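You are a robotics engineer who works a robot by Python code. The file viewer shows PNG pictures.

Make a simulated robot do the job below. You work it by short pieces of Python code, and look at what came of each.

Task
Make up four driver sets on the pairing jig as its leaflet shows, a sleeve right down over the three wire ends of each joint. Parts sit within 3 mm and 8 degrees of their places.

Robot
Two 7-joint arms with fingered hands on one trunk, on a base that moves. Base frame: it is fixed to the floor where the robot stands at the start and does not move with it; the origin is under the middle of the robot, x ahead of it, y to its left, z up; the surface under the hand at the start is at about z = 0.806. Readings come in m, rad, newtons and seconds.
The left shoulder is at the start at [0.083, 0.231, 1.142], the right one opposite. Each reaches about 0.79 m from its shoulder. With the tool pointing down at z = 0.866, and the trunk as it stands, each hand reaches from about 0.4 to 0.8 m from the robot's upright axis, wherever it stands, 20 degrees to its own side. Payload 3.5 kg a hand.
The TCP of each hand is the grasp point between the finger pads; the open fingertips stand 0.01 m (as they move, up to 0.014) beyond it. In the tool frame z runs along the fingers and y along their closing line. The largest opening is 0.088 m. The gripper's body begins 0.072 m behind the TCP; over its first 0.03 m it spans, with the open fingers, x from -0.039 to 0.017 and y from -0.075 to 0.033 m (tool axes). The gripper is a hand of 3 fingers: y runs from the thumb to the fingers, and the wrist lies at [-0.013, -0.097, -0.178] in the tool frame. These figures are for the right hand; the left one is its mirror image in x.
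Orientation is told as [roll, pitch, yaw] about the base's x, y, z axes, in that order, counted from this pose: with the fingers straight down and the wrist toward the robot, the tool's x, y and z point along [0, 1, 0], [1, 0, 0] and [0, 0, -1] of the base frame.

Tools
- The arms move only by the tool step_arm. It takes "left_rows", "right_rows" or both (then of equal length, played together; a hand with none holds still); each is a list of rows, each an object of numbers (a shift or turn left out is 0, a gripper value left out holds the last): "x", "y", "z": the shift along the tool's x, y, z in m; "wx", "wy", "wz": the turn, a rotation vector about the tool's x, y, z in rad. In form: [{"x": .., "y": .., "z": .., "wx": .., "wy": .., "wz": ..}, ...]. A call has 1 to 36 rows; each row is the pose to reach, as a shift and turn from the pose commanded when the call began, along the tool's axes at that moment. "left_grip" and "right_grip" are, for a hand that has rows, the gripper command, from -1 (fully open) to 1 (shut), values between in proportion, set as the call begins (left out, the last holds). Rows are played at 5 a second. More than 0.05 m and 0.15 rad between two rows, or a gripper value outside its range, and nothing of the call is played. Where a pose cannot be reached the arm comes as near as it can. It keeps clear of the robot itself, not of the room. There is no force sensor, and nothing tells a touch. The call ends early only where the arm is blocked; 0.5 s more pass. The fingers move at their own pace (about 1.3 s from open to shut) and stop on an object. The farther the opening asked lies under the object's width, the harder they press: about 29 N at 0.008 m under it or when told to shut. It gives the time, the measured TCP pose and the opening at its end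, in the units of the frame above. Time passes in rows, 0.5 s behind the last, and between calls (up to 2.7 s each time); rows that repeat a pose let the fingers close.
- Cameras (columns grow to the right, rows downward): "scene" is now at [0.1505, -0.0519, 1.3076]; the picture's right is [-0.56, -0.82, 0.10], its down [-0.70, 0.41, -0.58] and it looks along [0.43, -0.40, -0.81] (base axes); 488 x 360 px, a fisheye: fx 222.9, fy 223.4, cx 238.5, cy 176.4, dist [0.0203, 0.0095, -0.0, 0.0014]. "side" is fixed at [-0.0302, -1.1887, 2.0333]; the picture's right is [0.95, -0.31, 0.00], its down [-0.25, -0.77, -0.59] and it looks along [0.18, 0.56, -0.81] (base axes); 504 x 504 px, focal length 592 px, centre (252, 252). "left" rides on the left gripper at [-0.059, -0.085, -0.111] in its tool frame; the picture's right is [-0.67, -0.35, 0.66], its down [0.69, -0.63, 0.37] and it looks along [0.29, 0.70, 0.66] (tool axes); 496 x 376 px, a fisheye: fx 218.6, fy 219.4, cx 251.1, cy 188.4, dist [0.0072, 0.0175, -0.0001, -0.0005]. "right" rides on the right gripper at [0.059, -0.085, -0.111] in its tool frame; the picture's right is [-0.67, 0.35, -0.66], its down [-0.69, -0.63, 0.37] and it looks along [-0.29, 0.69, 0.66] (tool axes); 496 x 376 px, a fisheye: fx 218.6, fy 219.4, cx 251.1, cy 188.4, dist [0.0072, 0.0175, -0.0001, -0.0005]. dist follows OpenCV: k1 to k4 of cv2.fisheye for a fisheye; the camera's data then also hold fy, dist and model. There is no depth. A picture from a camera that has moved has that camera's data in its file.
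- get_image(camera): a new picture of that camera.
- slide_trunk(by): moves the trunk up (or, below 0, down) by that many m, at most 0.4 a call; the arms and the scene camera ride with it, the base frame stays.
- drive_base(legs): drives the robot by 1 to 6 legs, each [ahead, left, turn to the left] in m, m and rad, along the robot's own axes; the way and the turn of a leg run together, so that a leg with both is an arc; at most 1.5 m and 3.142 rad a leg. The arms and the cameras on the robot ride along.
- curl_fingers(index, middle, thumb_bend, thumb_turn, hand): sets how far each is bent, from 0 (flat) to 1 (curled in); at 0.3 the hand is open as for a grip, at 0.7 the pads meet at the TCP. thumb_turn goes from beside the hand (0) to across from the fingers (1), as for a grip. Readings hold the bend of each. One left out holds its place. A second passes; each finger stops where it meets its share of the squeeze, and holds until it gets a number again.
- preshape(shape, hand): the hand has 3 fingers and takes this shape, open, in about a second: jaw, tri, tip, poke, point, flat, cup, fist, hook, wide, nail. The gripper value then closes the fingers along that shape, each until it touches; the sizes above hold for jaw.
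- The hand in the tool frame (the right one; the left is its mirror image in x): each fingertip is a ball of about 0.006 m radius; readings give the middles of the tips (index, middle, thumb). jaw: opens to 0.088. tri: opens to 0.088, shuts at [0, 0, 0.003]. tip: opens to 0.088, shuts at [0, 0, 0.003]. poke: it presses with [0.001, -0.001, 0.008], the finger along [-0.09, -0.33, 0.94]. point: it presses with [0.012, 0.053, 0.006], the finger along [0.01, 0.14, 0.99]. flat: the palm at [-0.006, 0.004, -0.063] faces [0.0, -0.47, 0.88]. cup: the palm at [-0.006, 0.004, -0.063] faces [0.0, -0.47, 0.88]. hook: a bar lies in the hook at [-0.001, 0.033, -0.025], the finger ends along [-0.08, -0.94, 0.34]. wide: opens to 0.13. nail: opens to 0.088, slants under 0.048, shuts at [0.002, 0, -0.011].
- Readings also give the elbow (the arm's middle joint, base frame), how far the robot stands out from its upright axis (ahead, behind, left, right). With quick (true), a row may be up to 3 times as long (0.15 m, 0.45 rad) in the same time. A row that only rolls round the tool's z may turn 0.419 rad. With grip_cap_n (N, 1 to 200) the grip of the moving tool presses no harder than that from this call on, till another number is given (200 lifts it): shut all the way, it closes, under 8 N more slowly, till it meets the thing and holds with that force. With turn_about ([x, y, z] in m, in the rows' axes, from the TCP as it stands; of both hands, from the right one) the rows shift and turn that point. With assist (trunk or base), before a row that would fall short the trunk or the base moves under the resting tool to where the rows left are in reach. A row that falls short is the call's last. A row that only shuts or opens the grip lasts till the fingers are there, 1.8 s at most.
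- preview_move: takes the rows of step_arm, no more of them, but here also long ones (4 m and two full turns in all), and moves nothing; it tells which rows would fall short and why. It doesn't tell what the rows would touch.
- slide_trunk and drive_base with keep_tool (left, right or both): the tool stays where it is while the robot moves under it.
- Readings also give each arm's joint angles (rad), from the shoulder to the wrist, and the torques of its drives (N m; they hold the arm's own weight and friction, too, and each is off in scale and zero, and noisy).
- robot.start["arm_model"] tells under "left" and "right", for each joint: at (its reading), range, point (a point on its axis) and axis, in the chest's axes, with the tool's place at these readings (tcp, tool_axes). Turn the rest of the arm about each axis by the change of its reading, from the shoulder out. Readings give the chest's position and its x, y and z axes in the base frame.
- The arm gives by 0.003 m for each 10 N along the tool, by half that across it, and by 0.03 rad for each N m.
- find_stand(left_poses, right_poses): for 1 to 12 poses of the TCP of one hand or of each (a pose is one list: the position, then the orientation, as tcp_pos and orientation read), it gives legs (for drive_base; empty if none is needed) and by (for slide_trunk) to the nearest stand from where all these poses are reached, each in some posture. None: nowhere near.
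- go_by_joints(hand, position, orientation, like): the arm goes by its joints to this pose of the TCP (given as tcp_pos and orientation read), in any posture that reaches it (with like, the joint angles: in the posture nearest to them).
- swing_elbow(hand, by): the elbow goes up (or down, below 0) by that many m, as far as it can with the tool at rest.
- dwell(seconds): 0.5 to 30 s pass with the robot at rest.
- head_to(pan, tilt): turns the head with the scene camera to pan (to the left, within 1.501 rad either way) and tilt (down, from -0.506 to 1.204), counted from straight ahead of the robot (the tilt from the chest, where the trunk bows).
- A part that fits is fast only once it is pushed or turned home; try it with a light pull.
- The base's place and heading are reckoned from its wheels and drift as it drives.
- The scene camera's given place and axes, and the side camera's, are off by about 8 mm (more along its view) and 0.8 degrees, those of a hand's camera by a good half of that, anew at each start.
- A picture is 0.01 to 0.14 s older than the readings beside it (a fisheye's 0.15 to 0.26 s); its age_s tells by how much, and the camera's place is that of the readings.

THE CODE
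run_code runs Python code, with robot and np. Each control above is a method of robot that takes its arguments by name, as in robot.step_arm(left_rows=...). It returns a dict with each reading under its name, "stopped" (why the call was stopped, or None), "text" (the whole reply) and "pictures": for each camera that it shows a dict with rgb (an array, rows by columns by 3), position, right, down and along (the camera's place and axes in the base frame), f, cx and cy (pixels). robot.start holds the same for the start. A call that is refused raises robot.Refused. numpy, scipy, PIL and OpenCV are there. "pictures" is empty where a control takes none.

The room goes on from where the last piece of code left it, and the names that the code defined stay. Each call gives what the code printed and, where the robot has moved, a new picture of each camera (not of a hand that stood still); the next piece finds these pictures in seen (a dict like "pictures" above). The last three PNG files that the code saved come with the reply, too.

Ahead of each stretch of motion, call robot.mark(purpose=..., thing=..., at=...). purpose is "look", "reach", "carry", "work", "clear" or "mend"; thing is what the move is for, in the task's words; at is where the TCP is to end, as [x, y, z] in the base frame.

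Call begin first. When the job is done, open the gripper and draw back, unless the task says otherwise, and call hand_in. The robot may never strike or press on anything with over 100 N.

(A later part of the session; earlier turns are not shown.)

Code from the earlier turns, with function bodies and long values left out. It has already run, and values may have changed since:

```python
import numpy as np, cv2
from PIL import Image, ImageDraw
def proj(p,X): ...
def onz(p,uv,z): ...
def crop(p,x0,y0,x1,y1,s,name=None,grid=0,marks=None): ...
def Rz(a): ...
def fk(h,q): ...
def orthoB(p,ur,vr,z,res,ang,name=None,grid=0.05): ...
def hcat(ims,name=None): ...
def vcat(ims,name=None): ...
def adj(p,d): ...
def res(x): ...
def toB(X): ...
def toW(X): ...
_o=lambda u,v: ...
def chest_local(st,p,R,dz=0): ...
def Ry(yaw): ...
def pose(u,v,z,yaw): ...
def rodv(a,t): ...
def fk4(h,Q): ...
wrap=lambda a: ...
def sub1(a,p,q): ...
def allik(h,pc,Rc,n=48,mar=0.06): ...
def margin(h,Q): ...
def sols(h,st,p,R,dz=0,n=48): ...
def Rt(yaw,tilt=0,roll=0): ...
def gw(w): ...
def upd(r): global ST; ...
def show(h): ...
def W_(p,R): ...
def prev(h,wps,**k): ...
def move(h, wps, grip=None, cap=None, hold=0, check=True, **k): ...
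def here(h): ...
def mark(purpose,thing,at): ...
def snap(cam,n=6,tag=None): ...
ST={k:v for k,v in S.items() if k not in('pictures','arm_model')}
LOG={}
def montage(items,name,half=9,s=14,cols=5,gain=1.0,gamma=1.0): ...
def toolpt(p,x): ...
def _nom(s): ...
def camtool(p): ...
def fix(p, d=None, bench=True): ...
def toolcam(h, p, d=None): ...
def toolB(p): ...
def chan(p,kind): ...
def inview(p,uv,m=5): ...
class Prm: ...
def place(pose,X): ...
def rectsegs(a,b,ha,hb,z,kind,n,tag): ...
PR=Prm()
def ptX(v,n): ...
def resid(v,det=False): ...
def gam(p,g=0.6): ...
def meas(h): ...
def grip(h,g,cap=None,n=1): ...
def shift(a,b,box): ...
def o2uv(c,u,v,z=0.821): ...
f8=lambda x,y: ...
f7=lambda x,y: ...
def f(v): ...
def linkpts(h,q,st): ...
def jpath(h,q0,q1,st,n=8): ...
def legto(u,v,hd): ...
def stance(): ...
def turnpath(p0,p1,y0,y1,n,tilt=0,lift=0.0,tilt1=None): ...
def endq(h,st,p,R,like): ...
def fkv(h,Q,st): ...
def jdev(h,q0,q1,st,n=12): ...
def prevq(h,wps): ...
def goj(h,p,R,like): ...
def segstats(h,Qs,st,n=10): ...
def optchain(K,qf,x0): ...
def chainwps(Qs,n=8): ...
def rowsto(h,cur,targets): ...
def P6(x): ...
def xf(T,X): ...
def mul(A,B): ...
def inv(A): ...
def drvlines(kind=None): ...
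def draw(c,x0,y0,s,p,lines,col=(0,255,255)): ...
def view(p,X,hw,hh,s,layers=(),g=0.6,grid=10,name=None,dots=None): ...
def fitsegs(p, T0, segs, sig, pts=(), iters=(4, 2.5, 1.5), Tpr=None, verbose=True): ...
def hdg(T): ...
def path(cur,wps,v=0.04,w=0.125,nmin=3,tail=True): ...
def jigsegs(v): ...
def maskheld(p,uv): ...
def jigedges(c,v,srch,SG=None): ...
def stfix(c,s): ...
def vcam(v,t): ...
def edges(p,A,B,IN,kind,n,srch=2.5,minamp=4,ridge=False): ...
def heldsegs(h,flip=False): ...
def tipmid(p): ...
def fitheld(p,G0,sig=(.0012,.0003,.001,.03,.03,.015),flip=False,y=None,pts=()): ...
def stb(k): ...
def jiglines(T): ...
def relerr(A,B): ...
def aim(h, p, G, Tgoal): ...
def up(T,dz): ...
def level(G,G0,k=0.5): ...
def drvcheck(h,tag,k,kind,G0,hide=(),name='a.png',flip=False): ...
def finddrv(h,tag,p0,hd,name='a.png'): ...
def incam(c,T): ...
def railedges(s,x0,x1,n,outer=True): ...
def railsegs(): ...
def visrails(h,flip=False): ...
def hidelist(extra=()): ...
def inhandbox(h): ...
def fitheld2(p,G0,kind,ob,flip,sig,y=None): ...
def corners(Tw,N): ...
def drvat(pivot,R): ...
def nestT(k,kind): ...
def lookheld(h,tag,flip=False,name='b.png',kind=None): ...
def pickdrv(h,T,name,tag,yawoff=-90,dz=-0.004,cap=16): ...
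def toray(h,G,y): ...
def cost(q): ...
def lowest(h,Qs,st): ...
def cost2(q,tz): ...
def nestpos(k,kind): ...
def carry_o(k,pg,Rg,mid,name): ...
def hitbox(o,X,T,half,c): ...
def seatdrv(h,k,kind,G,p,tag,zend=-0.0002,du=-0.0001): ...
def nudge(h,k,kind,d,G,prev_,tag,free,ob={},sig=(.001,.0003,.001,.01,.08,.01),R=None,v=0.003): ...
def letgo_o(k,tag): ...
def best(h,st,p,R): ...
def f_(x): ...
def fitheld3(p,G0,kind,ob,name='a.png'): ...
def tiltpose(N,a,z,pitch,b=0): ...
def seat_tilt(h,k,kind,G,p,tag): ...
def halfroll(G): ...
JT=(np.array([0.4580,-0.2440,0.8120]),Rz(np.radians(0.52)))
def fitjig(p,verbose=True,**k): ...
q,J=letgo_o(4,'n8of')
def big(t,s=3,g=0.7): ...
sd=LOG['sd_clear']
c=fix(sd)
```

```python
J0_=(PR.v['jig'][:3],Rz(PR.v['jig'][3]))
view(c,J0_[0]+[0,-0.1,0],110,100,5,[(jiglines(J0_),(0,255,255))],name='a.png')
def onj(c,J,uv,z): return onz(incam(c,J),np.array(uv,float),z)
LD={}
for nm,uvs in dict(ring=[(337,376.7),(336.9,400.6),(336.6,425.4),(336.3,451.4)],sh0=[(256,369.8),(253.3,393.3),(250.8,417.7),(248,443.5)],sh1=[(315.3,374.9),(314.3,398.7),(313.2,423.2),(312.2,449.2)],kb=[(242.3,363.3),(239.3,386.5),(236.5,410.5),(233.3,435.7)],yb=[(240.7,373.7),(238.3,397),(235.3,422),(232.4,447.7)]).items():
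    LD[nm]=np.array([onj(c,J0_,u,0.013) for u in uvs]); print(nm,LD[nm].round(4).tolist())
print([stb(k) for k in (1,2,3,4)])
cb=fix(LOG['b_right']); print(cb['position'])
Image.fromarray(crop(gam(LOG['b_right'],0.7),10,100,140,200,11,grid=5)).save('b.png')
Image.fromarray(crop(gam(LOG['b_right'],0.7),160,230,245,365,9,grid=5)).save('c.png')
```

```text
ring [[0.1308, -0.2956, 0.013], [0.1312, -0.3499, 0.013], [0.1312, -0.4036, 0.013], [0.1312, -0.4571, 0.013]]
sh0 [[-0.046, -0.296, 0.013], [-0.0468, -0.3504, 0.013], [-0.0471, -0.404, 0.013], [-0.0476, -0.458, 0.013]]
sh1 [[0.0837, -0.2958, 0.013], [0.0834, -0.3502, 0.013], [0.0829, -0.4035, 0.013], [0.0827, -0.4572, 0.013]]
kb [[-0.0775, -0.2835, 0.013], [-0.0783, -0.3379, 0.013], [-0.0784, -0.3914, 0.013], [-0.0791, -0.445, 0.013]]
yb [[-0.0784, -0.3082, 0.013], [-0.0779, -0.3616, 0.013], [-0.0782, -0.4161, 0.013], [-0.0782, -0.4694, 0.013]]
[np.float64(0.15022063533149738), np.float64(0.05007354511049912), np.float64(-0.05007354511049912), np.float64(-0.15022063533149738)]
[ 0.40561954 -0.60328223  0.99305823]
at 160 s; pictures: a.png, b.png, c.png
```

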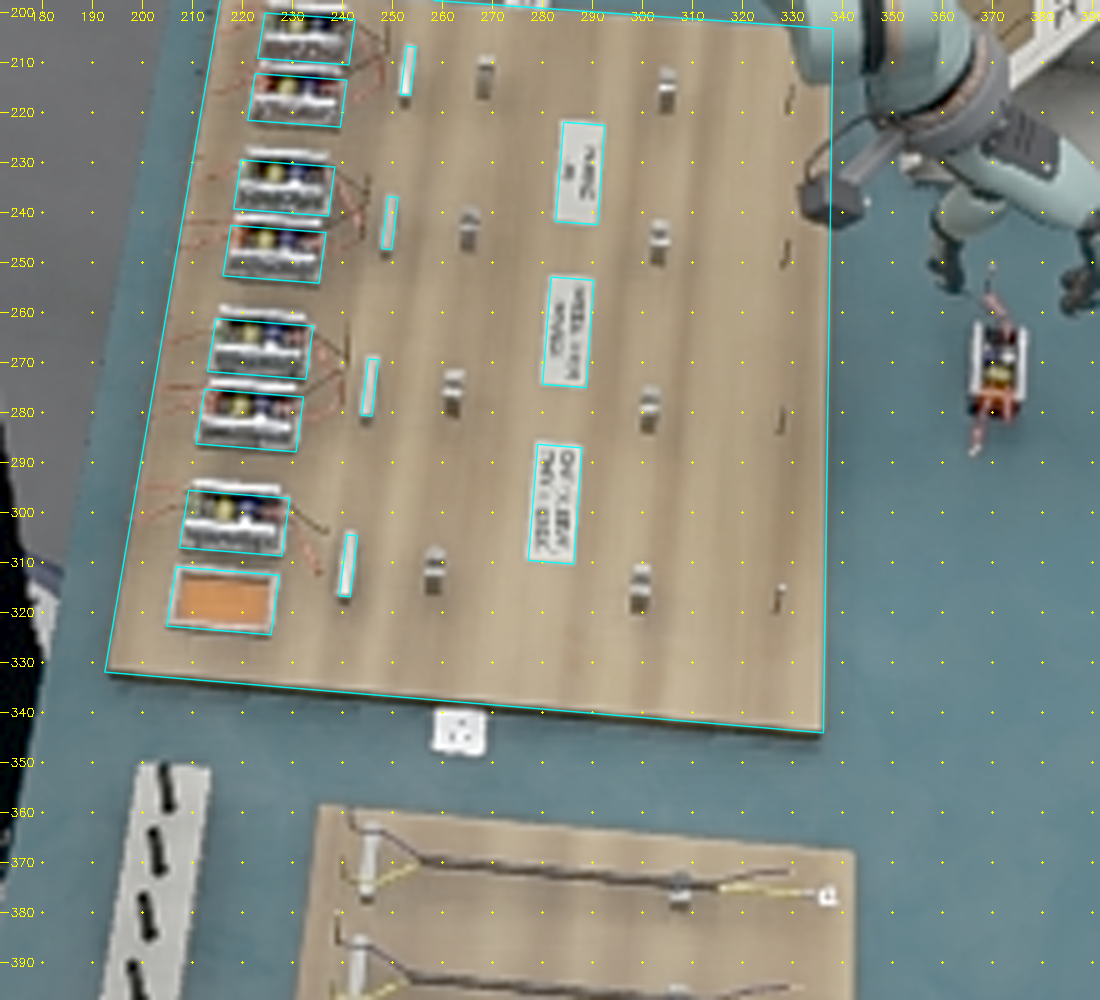

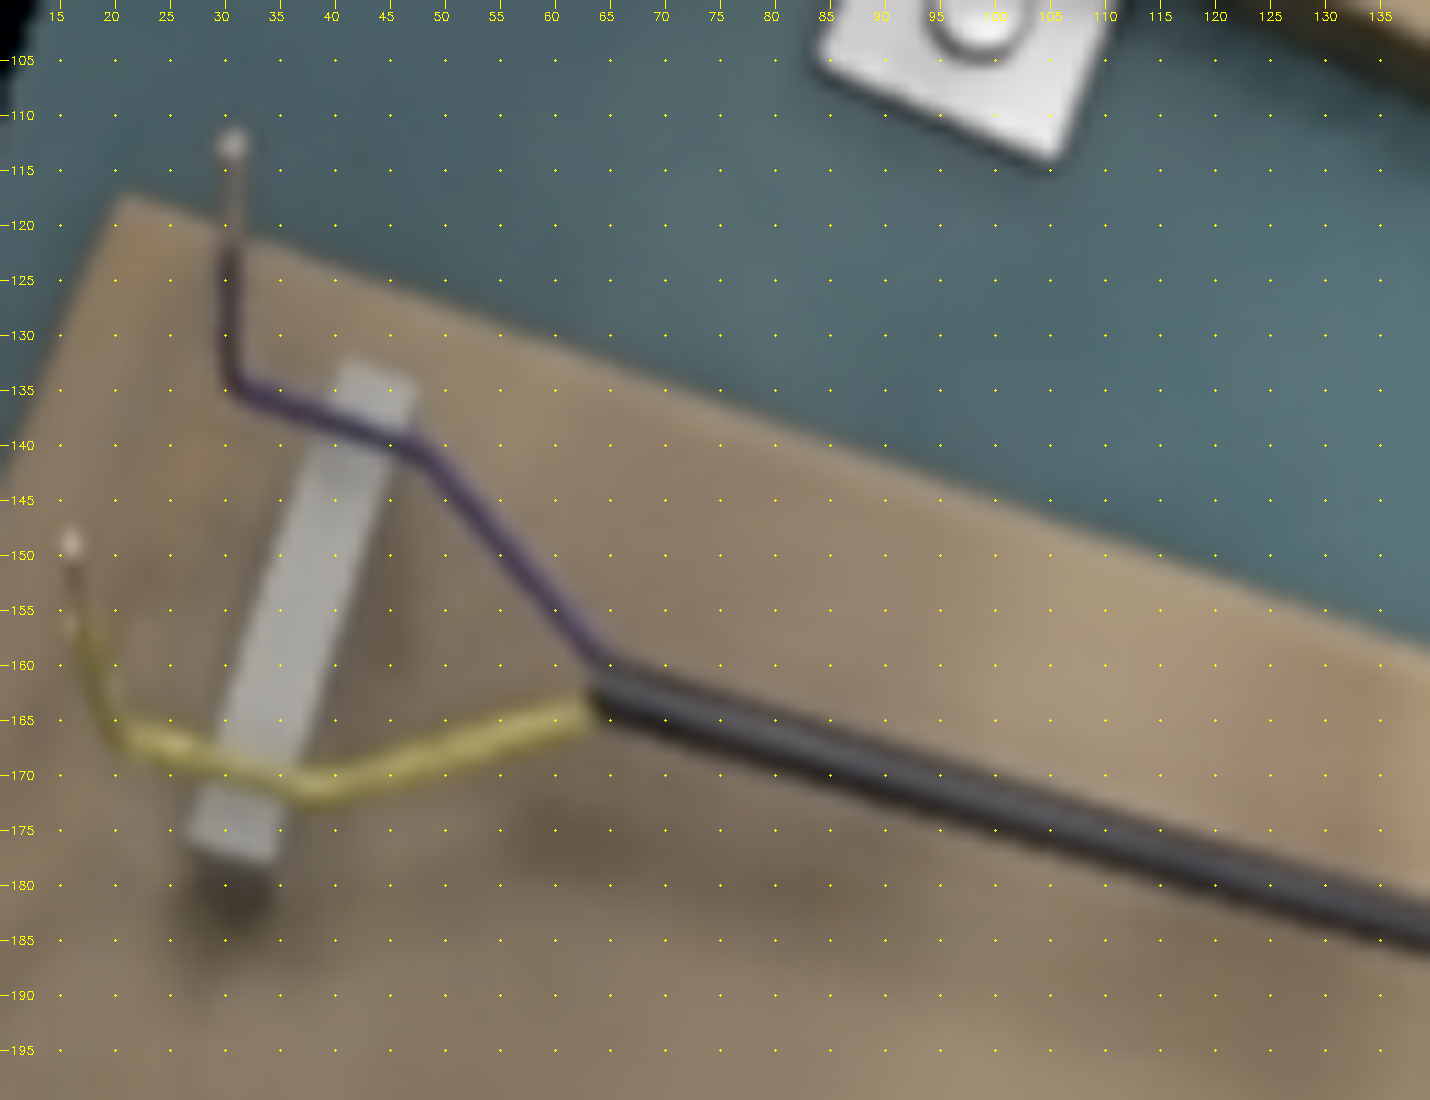

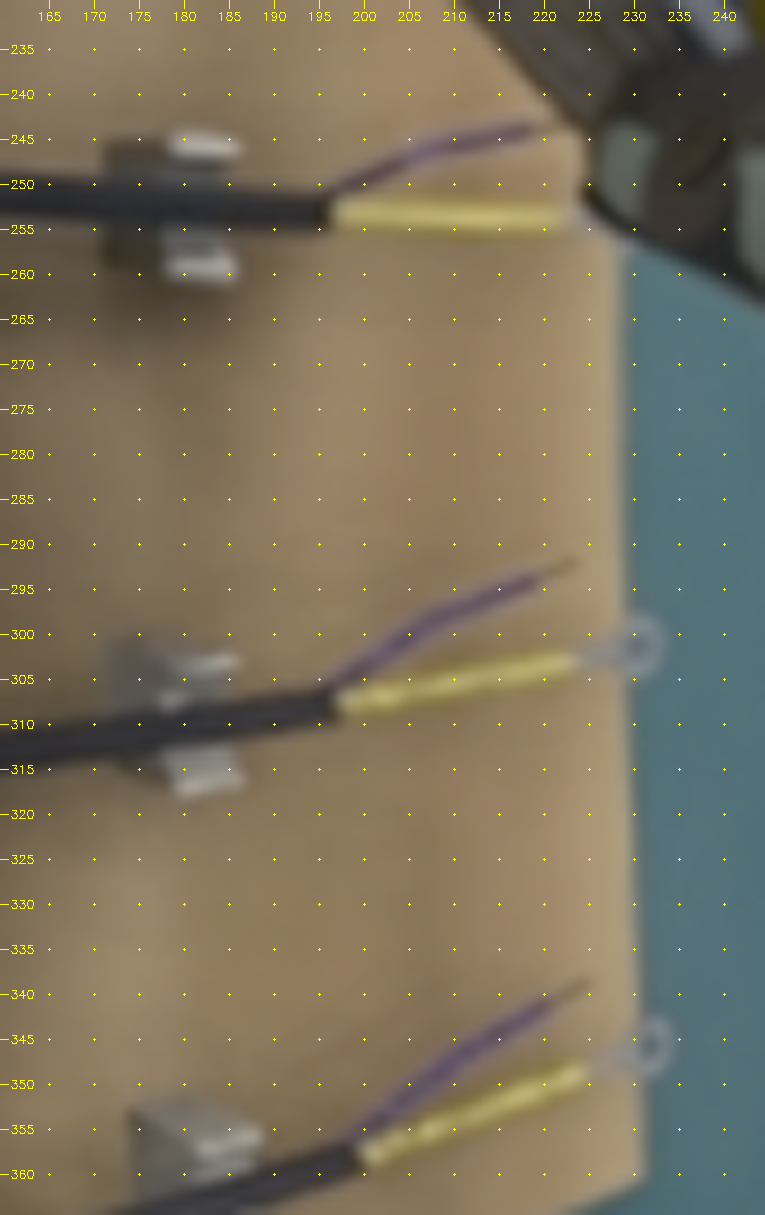

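```python
st=stance()
def camat(h,T):
    c=toolcam(h,LOG['n8of'] if h=='left' else LOG['n7h']); return incam(c,inv(T))
pins=np.array([xf(JT,(0.1072,stb(k),0.026)) for k in (1,2,3,4)]); joints=np.array([xf(JT,(-0.106,stb(k),0.046)) for k in (1,2,3,4)])
print(pins.round(3))
for P_,R_ in [((0.56,-0.02,0.95),(-70,0,-35)),((0.57,-0.03,0.93),(-70,0,-40)),((0.58,-0.04,0.93),(-80,0,-40)),((0.57,0.0,0.90),(-75,0,-30)),((0.57,0.01,0.88),(-75,0,-20))]:
    T_=(np.array(P_),Rt(*R_)); c_=camat('left',T_); b=best('left',st,P_,T_[1])
    print(P_,R_,'cam',c_['position'].round(3),'pins',proj(c_,pins).round(0).tolist(),'d',np.linalg.norm(pins-c_['position'],axis=1).round(2),'joints',proj(c_,joints).round(0).tolist(),None if b is None else (b[0].round(2),round(b[1],2)))
for x in (0.09,0.1,0.11):
    print(x,proj(toolcam('right',LOG['n7h']),np.array([[-x,0,0.003],[-x,0,0.016],[0.21-x,0.012,0.003],[0.21-x,-0.012,-0.03]])).round(0).tolist())
```

```text
[[ 0.564 -0.093  0.838]
 [ 0.565 -0.193  0.838]
 [ 0.566 -0.293  0.838]
 [ 0.567 -0.393  0.838]]
(0.56, -0.02, 0.95) (-70, 0, -35) cam [0.457 0.09  0.994] pins [[346.0, 244.0], [345.0, 197.0], [342.0, 167.0], [340.0, 148.0]] d [0.26 0.34 0.43 0.52] joints [[504.0, 116.0], [454.0, 96.0], [424.0, 86.0], [405.0, 81.0]] (array([ 1.28,  1.29, -1.33,  1.23, -0.35,  1.07,  1.15]), np.float64(1.19))
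(0.57, -0.03, 0.93) (-70, 0, -40) cam [0.466 0.084 0.962] pins [[348.0, 243.0], [349.0, 196.0], [348.0, 168.0], [347.0, 151.0]] d [0.24 0.32 0.41 0.5 ] joints [[516.0, 91.0], [461.0, 83.0], [432.0, 80.0], [413.0, 79.0]] (array([ 1.29,  1.22, -1.44,  1.13, -0.16,  1.12,  0.96]), np.float64(1.1))
(0.58, -0.04, 0.93) (-80, 0, -40) cam [0.497 0.09  0.962] pins [[348.0, 248.0], [340.0, 206.0], [334.0, 182.0], [330.0, 167.0]] d [0.23 0.32 0.41 0.5 ] joints [[494.0, 90.0], [442.0, 91.0], [411.0, 93.0], [392.0, 95.0]] (array([ 1.38,  1.03, -1.55,  0.8 , -0.3 ,  1.5 ,  0.83]), np.float64(0.76))
(0.57, 0.0, 0.9) (-75, 0, -30) cam [0.478 0.115 0.956] pins [[317.0, 200.0], [313.0, 162.0], [310.0, 141.0], [308.0, 127.0]] d [0.25 0.34 0.43 0.53] joints [[455.0, 62.0], [411.0, 60.0], [386.0, 59.0], [369.0, 60.0]] (array([ 1.35,  1.15, -1.55,  0.93, -0.38,  1.32,  0.95]), np.float64(0.9))
(0.57, 0.01, 0.88) (-75, 0, -20) cam [0.481 0.113 0.959] pins [[294.0, 172.0], [288.0, 135.0], [284.0, 114.0], [282.0, 100.0]] d [0.25 0.34 0.43 0.53] joints [[434.0, 39.0], [388.0, 34.0], [361.0, 33.0], [344.0, 33.0]] (array([ 1.38,  1.14, -1.55,  0.94, -0.56,  1.26,  1.09]), np.float64(0.9))
0.09 [[316.0, 289.0], [304.0, 291.0], [128.0, 89.0], [112.0, 61.0]]
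0.1 [[321.0, 294.0], [309.0, 295.0], [137.0, 99.0], [124.0, 73.0]]
0.11 [[327.0, 299.0], [315.0, 300.0], [147.0, 109.0], [136.0, 86.0]]
at 160 s; pictures: none, as the robot has not moved
```

```python
def branch(h,P_,R_,q0):
    Q,E=sols(h,st,np.array(P_),R_)
    if not len(Q): return None
    i=np.abs(Q-q0).max(1).argmin(); return Q[i].round(2),round(margin(h,Q[i]),2)
ql=np.array(ST['left_joint angles']); pl0,_=here('left')
for P_,R_ in [((0.58,-0.04,0.93),(-80,0,-40)),((0.57,-0.04,0.92),(-80,0,-30)),((0.57,-0.03,0.91),(-80,0,-20)),((0.56,-0.04,0.93),(-85,0,-35))]:
    wl=[(pl0+[0.01,0.01,0.05],Rt(-90)),(np.array([0.45,-0.2,0.95]),Rt(-85,0,R_[2]/2)),(np.array(P_),Rt(*R_))]
    print(P_,R_,branch('left',P_,Rt(*R_),ql),prevq('left',wl))
LEADB=[-0.2958,-0.350,-0.4037,-0.4575]
gL4=xf(JT,(0.131-0.100,LEADB[3],0.013)); print(gL4)
pr0,Rr0=here('right')
wr=[(np.array([0.36,-0.76,1.02]),Rt(82)),(gL4+[0,0,0.06],Rt(90.5))]
print(prevq('right',wr),prevq('right',wr+[(gL4,Rt(90.5))]),branch('right',gL4,Rt(90.5),np.array(ST['right_joint angles'])))
Q,E=sols('right',st,gL4,Rt(90.5)); print(Q[::4].round(2))
```

```text
(0.58, -0.04, 0.93) (-80, 0, -40) (array([ 1.  ,  0.74, -0.16,  0.78,  2.6 , -1.79, -0.89]), np.float64(0.27)) (17, 17, 'every row is in reach')
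(0.57, -0.04, 0.92) (-80, 0, -30) (array([ 0.98,  0.8 , -0.27,  0.94,  2.5 , -1.7 , -0.82]), np.float64(0.37)) (17, 17, 'every row is in reach')
(0.57, -0.03, 0.91) (-80, 0, -20) (array([ 1.02,  0.85, -0.37,  0.97,  2.41, -1.7 , -0.77]), np.float64(0.45)) (17, 17, 'every row is in reach')
(0.56, -0.04, 0.93) (-85, 0, -35) (array([ 1.  ,  0.8 , -0.27,  0.86,  2.65, -1.83, -0.85]), np.float64(0.21)) (17, 17, 'every row is in reach')
[ 0.4931508  -0.70119982  0.825     ]
(13, 13, 'every row is in reach') (16, 16, 'every row is in reach') None
[]
at 160 s; pictures: scene, side
```

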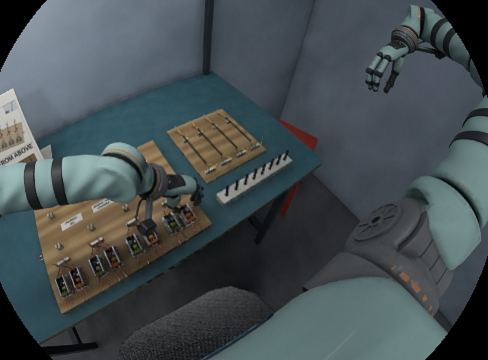

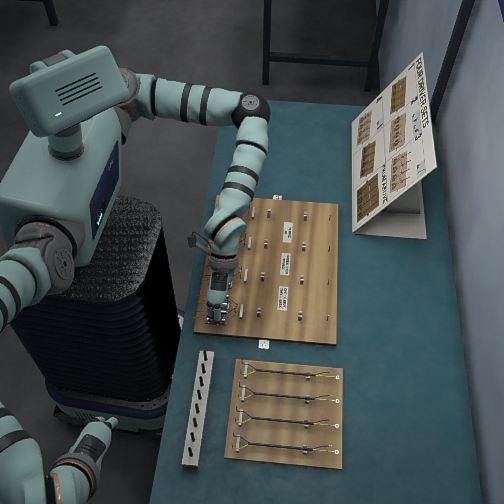

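```python
for x in (0.10,0.115,0.125):
    for roll in (0,6,12):
        a=best('right',st,xf(JT,(0.131-x,LEADB[3],0.013)),Rt(90.5,0,roll)); b=best('right',st,xf(JT,(0.107-x,stb(1),0.016)),Rt(90.5,0,roll)); b3=best('right',st,xf(JT,(0.131-x,LEADB[2],0.013)),Rt(90.5,0,roll))
        print(x,roll,None if a is None else a[0].round(2),f_(a),f_(b3),None if b is None else b[0].round(2),f_(b))
```

```text
0.1 0 None   -    0.73 [ 1.68 -0.   -1.55  0.67  2.43 -0.96 -0.65]  0.40
0.1 6 [ 1.38  0.97 -1.55  0.56 -1.24  1.72  0.68]  0.52  0.84 [ 1.71 -0.1  -1.55  0.52  2.41 -1.09 -0.58]  0.30
0.1 12 [ 1.4   1.03 -1.55  0.73 -1.3   1.59  0.85]  0.69  0.93 None   -  
0.115 0 [ 1.35  1.01 -1.55  0.58 -1.15  1.77  0.61]  0.54  0.87 [ 1.67  0.06 -1.55  0.82  2.33 -0.9  -0.55]  0.46
0.115 6 [ 1.37  1.08 -1.55  0.75 -1.2   1.62  0.77]  0.71  0.97 [ 1.7  -0.02 -1.55  0.72  2.31 -1.03 -0.48]  0.38
0.115 12 [ 1.39  1.11 -1.55  0.87 -1.29  1.53  0.92]  0.84  1.05 [ 1.73 -0.12 -1.55  0.56  2.32 -1.16 -0.44]  0.28
0.125 0 [ 1.34  1.08 -1.55  0.71 -1.12  1.7   0.67]  0.67  0.95 [ 1.67  0.09 -1.55  0.91  2.27 -0.87 -0.5 ]  0.49
0.125 6 [ 1.36  1.13 -1.55  0.85 -1.19  1.58  0.82]  0.81  1.04 [ 1.7   0.02 -1.55  0.81  2.26 -0.99 -0.42]  0.42
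0.125 12 [ 1.38  1.16 -1.55  0.96 -1.28  1.49  0.96]  0.92  1.11 [ 1.73 -0.07 -1.55  0.69  2.26 -1.13 -0.37]  0.33
at 160 s; pictures: none, as the robot has not moved
```

```python
src='''
def move2(wl,wr,gl=None,gr=None,cap=None,**k):
    W={'left':wl,'right':wr}; n=3
    for _ in range(3):
        T={h:path(meas(h),[W_(*x) for x in W[h]],nmin=n,**k) for h in W}; n=max(len(t) for t in T.values())
        if len({len(t) for t in T.values()})==1: break
    assert n<=36
    kw={h+'_rows':rowsto(h,meas(h),T[h]) for h in W}
    t=robot.preview_move(**kw)['text']
    if 'short' in t or 'every row' not in t: raise RuntimeError(t)
    if gl is not None: kw['left_grip']=gl
    if gr is not None: kw['right_grip']=gr
    if cap is not None: kw['grip_cap_n']=cap
    r=upd(robot.step_arm(**kw))
    if r.get('stopped') or 'short' in r['text']: print(r['text'][:400])
    show('left'); show('right'); return r
'''
open('lib15.py','w').write(src); exec(compile(src,'lib15.py','exec'))
XG=0.118
gL4=xf(JT,(0.131-XG,LEADB[3],0.013))
wl=[(pl0+[0.01,0.01,0.05],Rt(-90)),(np.array([0.45,-0.2,0.95]),Rt(-85,0,-15)),(np.array([0.57,-0.035,0.925]),Rt(-80,0,-30))]
wr=[(np.array([0.35,-0.76,1.01]),Rt(82)),(gL4+[0,0,0.06],Rt(90.5))]
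mark('reach','lead for station 1',gL4+[0,0,0.06])
move2(wl,wr,gr=gw(0.026),w=0.14)
p=snap('right',16,'L4a'); pl_=snap('left',16,'Lobs0')
Image.fromarray(big('L4a')).save('a.png'); Image.fromarray(big('Lobs0')).save('b.png')
```

```text
left bench [ 0.5662 -0.0329  0.9275] rpy [ -0.  -29.9 -79.9] open 0.0288 q [0.97, 0.93, -0.42, 1.03, 2.64, -1.6, -0.87] elb [0.26 0.15 1.02]
right bench [ 0.4748 -0.7009  0.8847] rpy [ 0.1  0.3 90.3] open 0.0254 q [1.14, 1.09, -0.74, 0.83, -1.87, 2.04, 0.77] elb [ 0.2  -0.73  1.07]
at 164 s; pictures: scene, right, left, side, a.png, b.png
```

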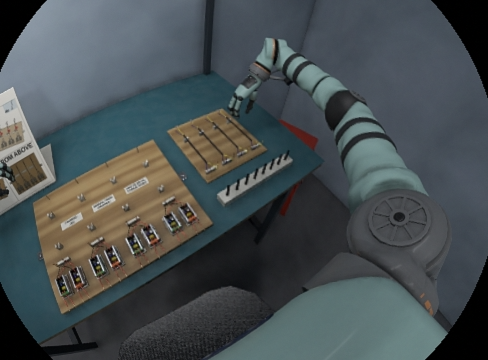

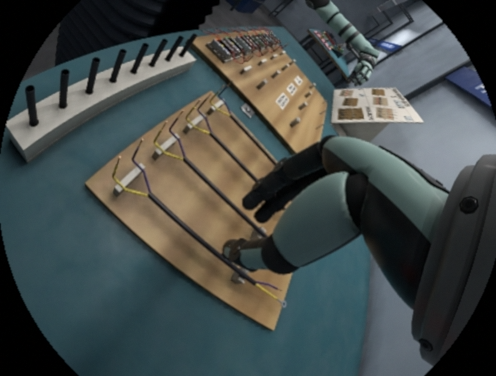

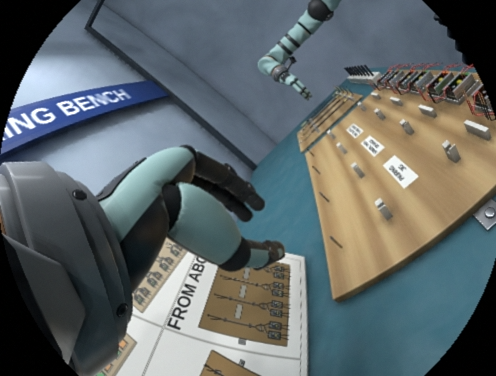

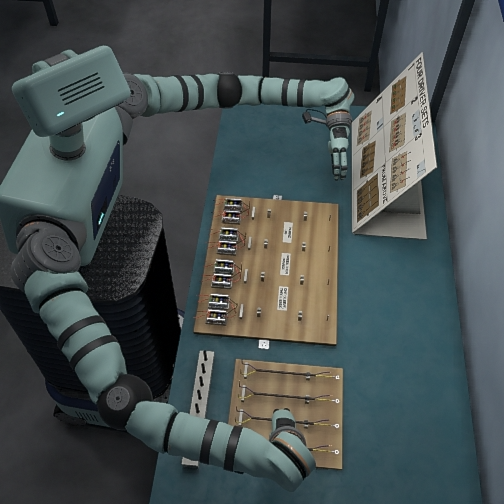

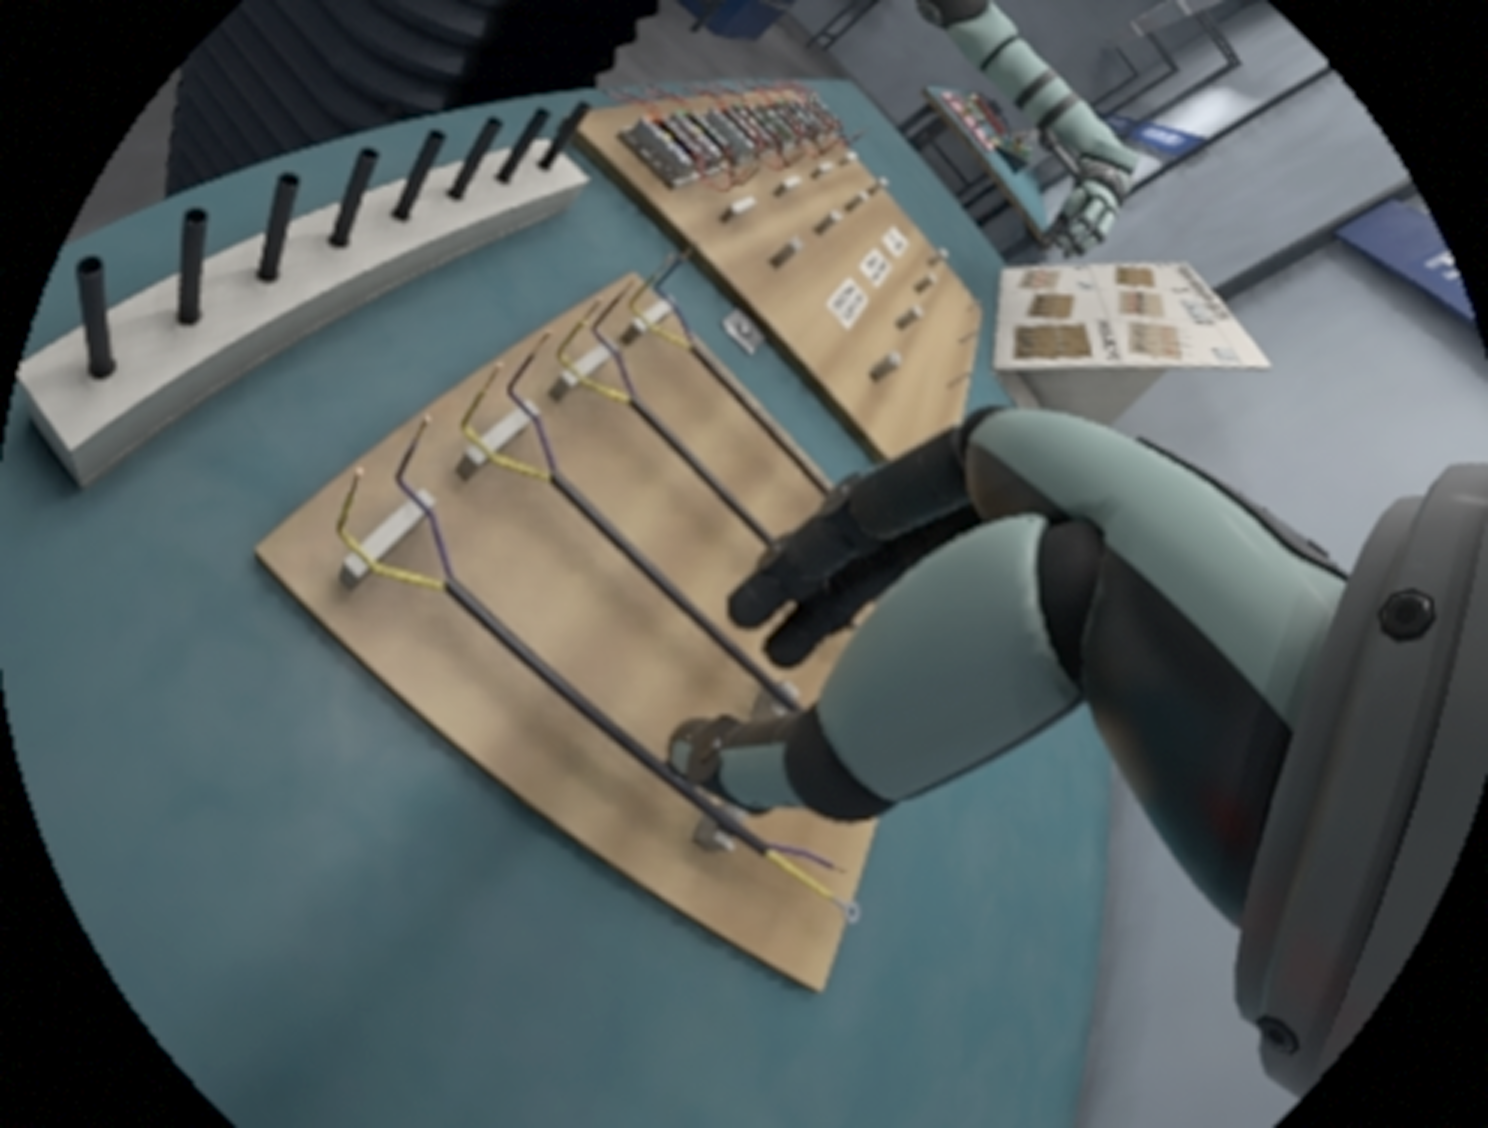

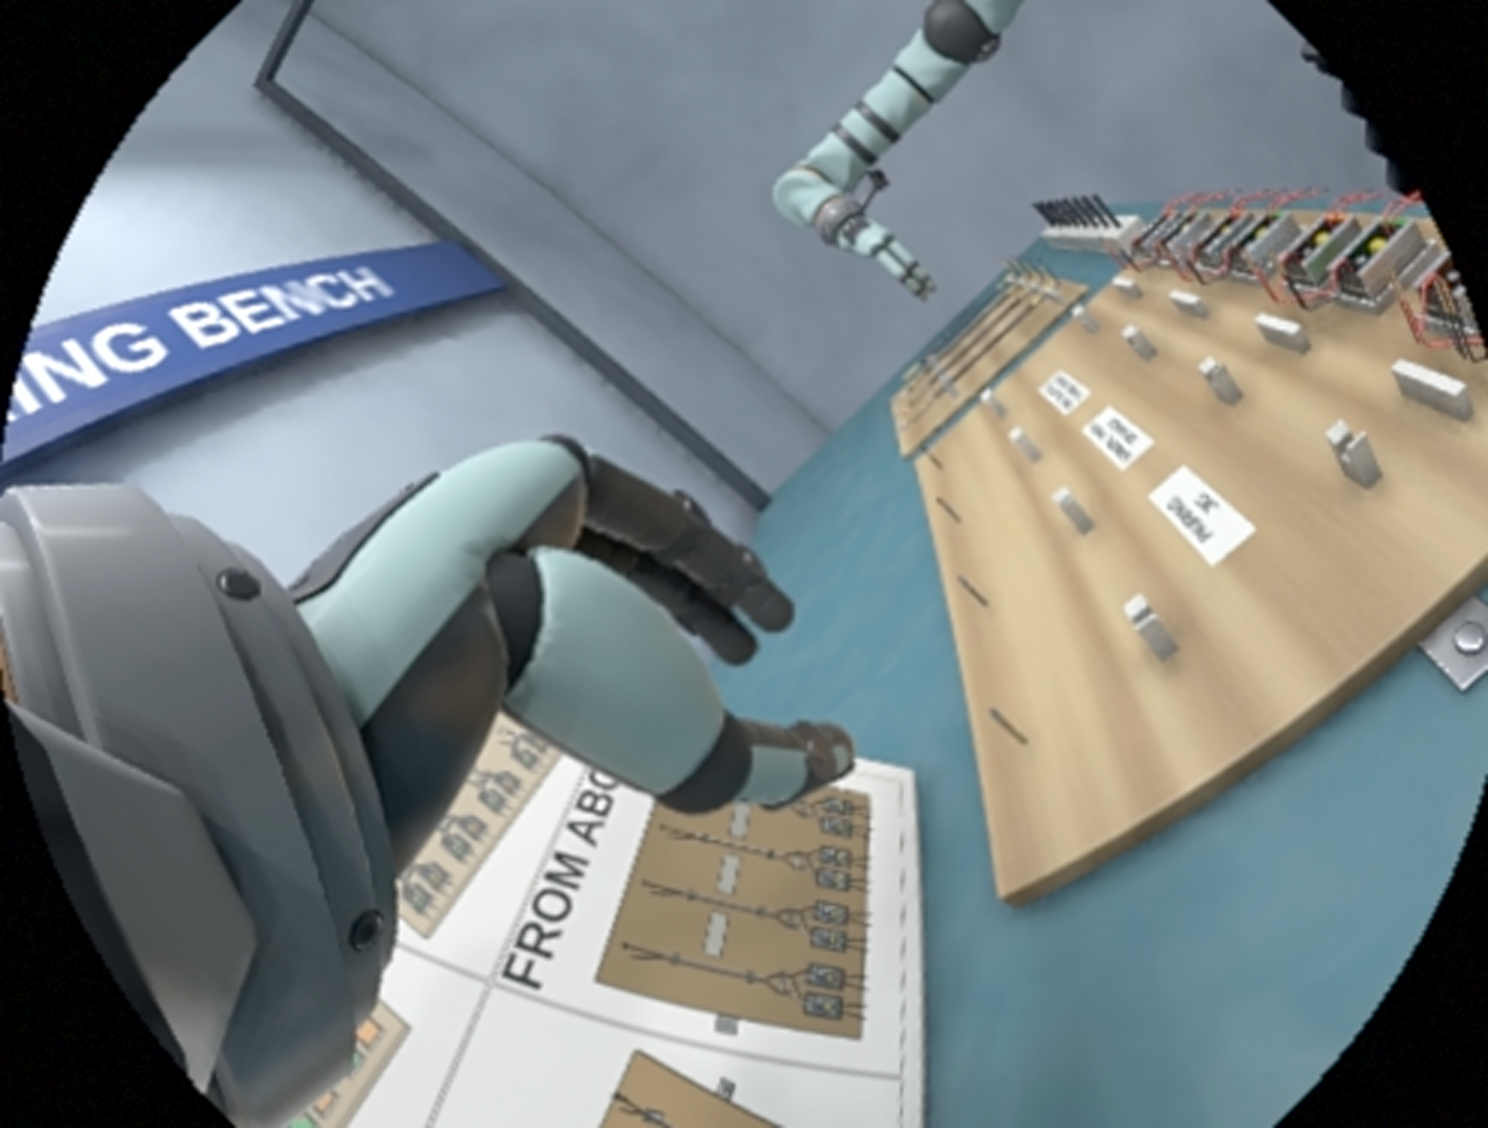

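```python
Image.fromarray(crop(gam(p,0.7),80,100,200,205,11,grid=5)).save('a.png')
Image.fromarray(crop(gam(p,0.7),215,245,300,335,12,grid=5)).save('b.png')
Image.fromarray(crop(gam(p,0.5),0,40,130,165,10,grid=5)).save('c.png')
```

```text
at 164 s; pictures: a.png, b.png, c.png
```

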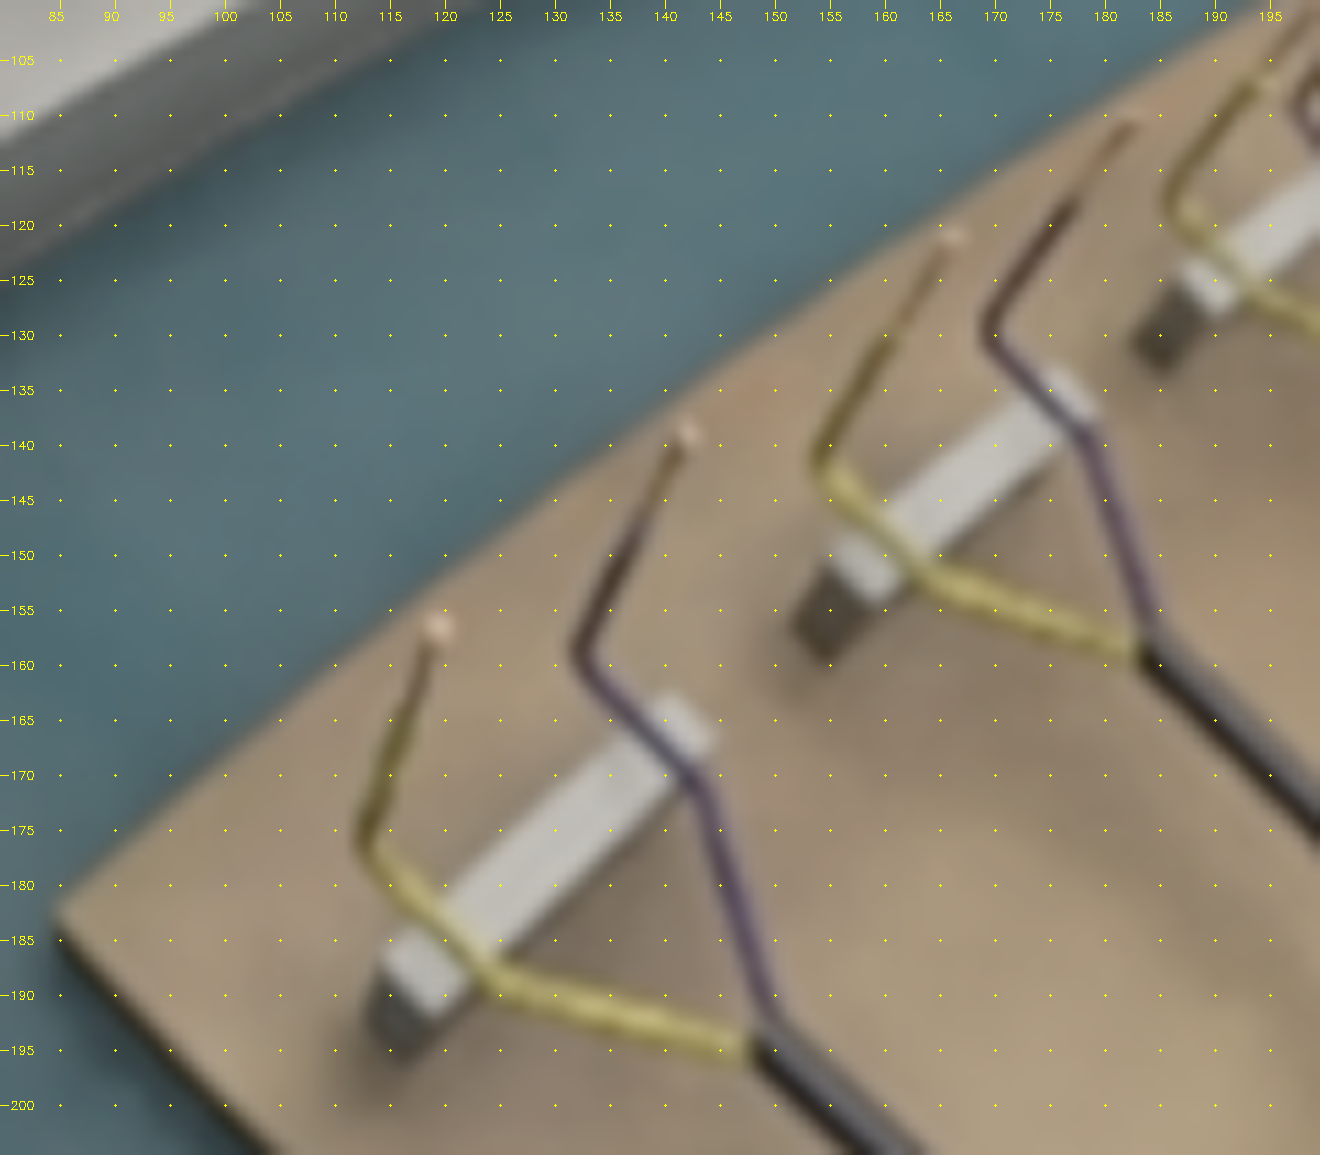

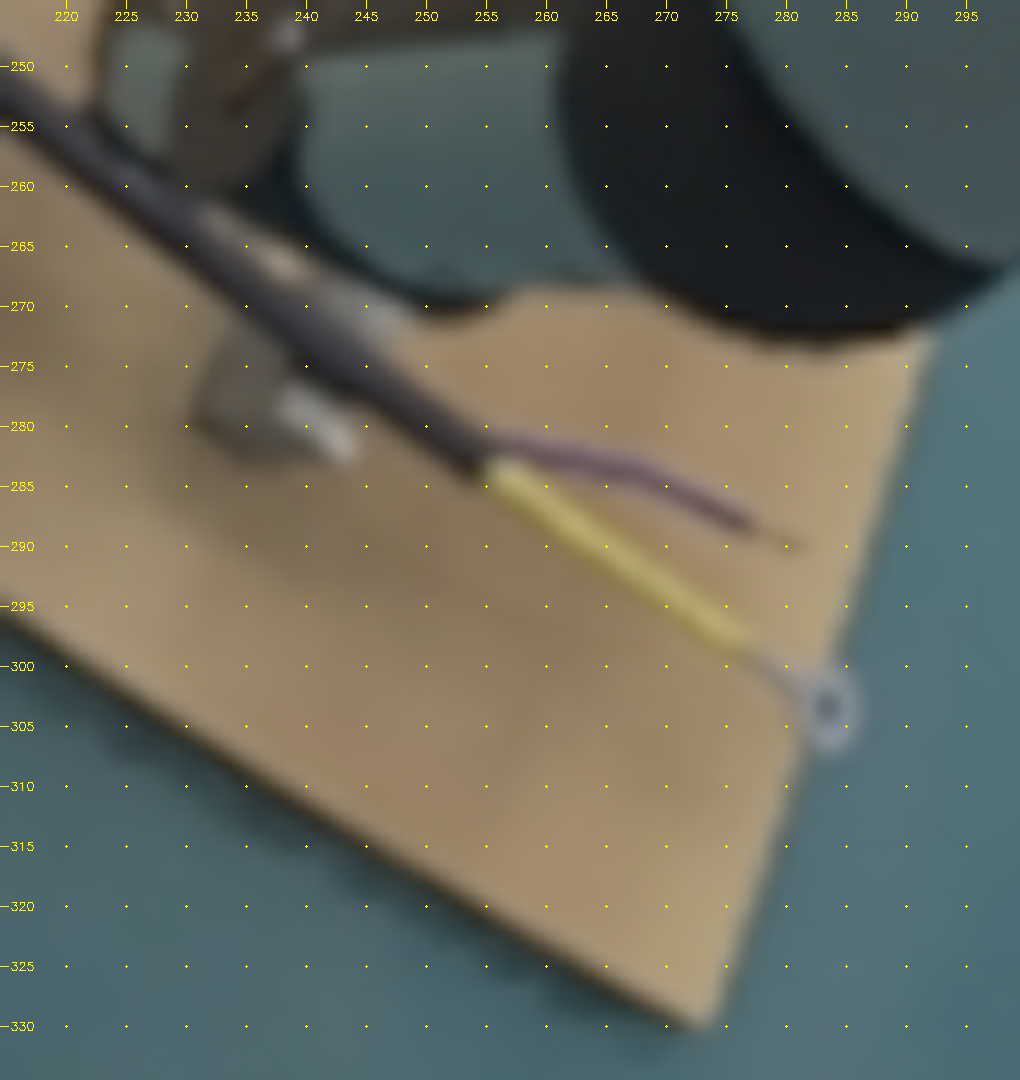

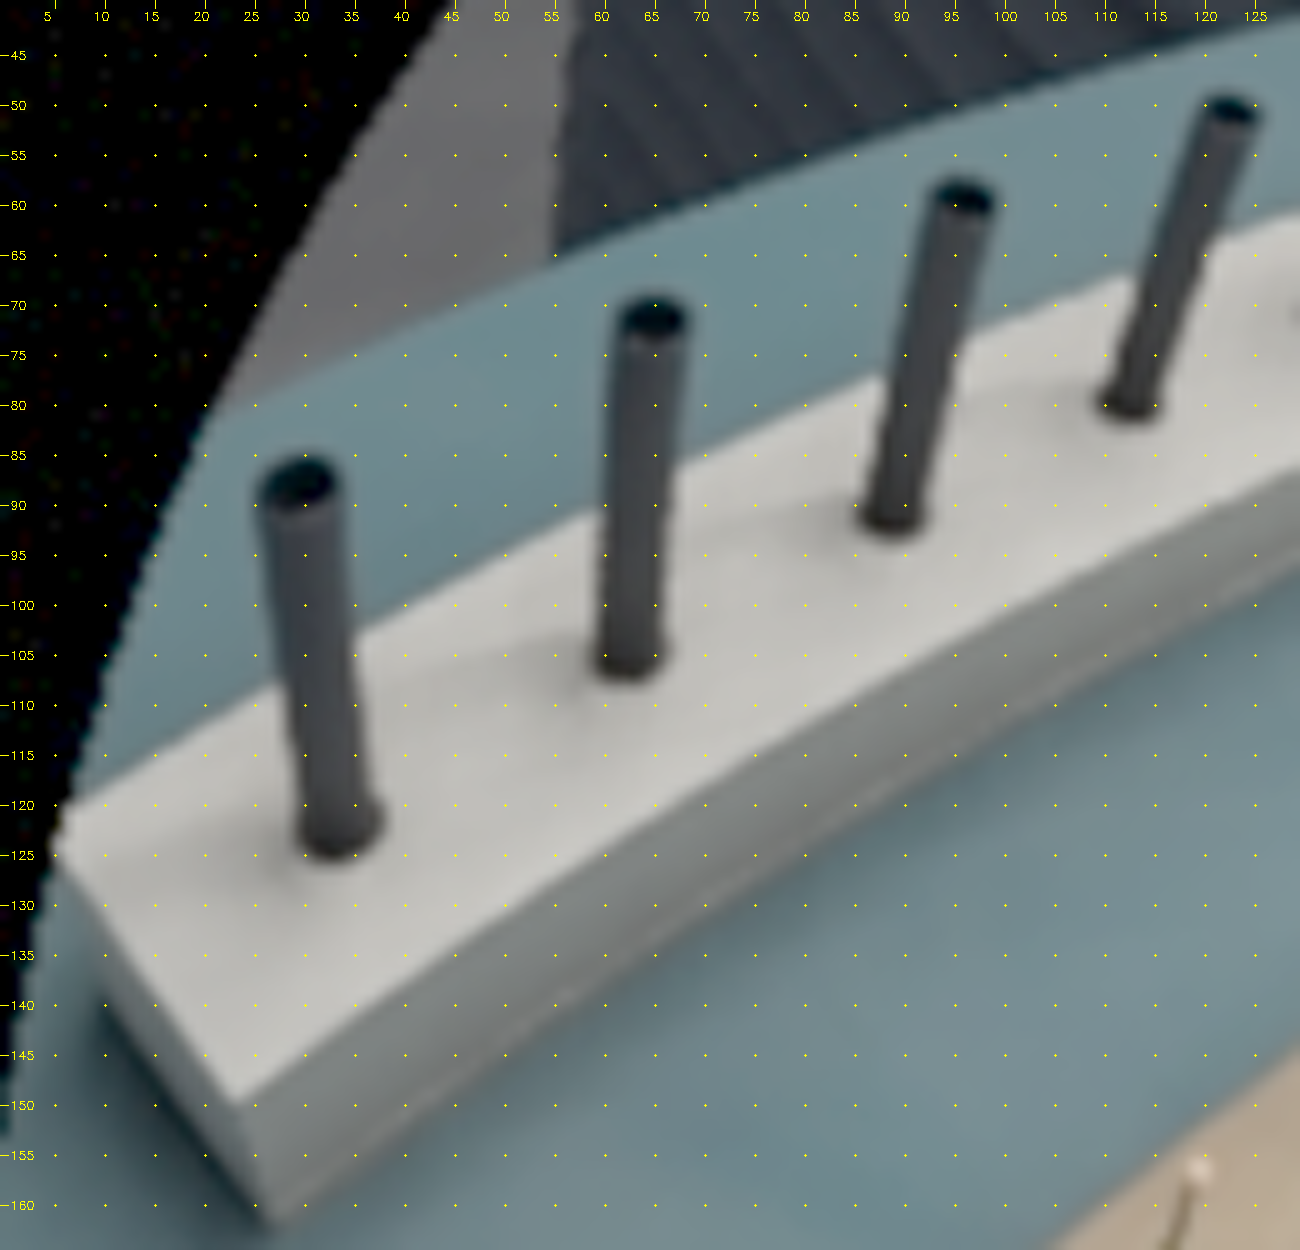

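```python
Image.fromarray(crop(gam(LOG['n7h'],0.7),125,0,275,140,9,grid=5)).save('a.png')
Image.fromarray(crop(gam(LOG['b_right'],0.7),0,185,130,335,8,grid=5)).save('b.png')
Image.fromarray(crop(gam(p,0.7),180,30,330,160,9,grid=5)).save('c.png')
Jr,ur=fitjig(p,near=0.6,hide=hidelist()); print(Jr[0],hdg(Jr))
```

```text
jig n 136 mad 0.24 d [-0.64  1.3   0.09  0.13 -0.1   0.02] sd [0.55 1.41 0.7  0.1  0.11 0.16]
[ 0.45730123 -0.24265545  0.81280498] 0.5377837322593194
at 164 s; pictures: a.png, b.png, c.png
```

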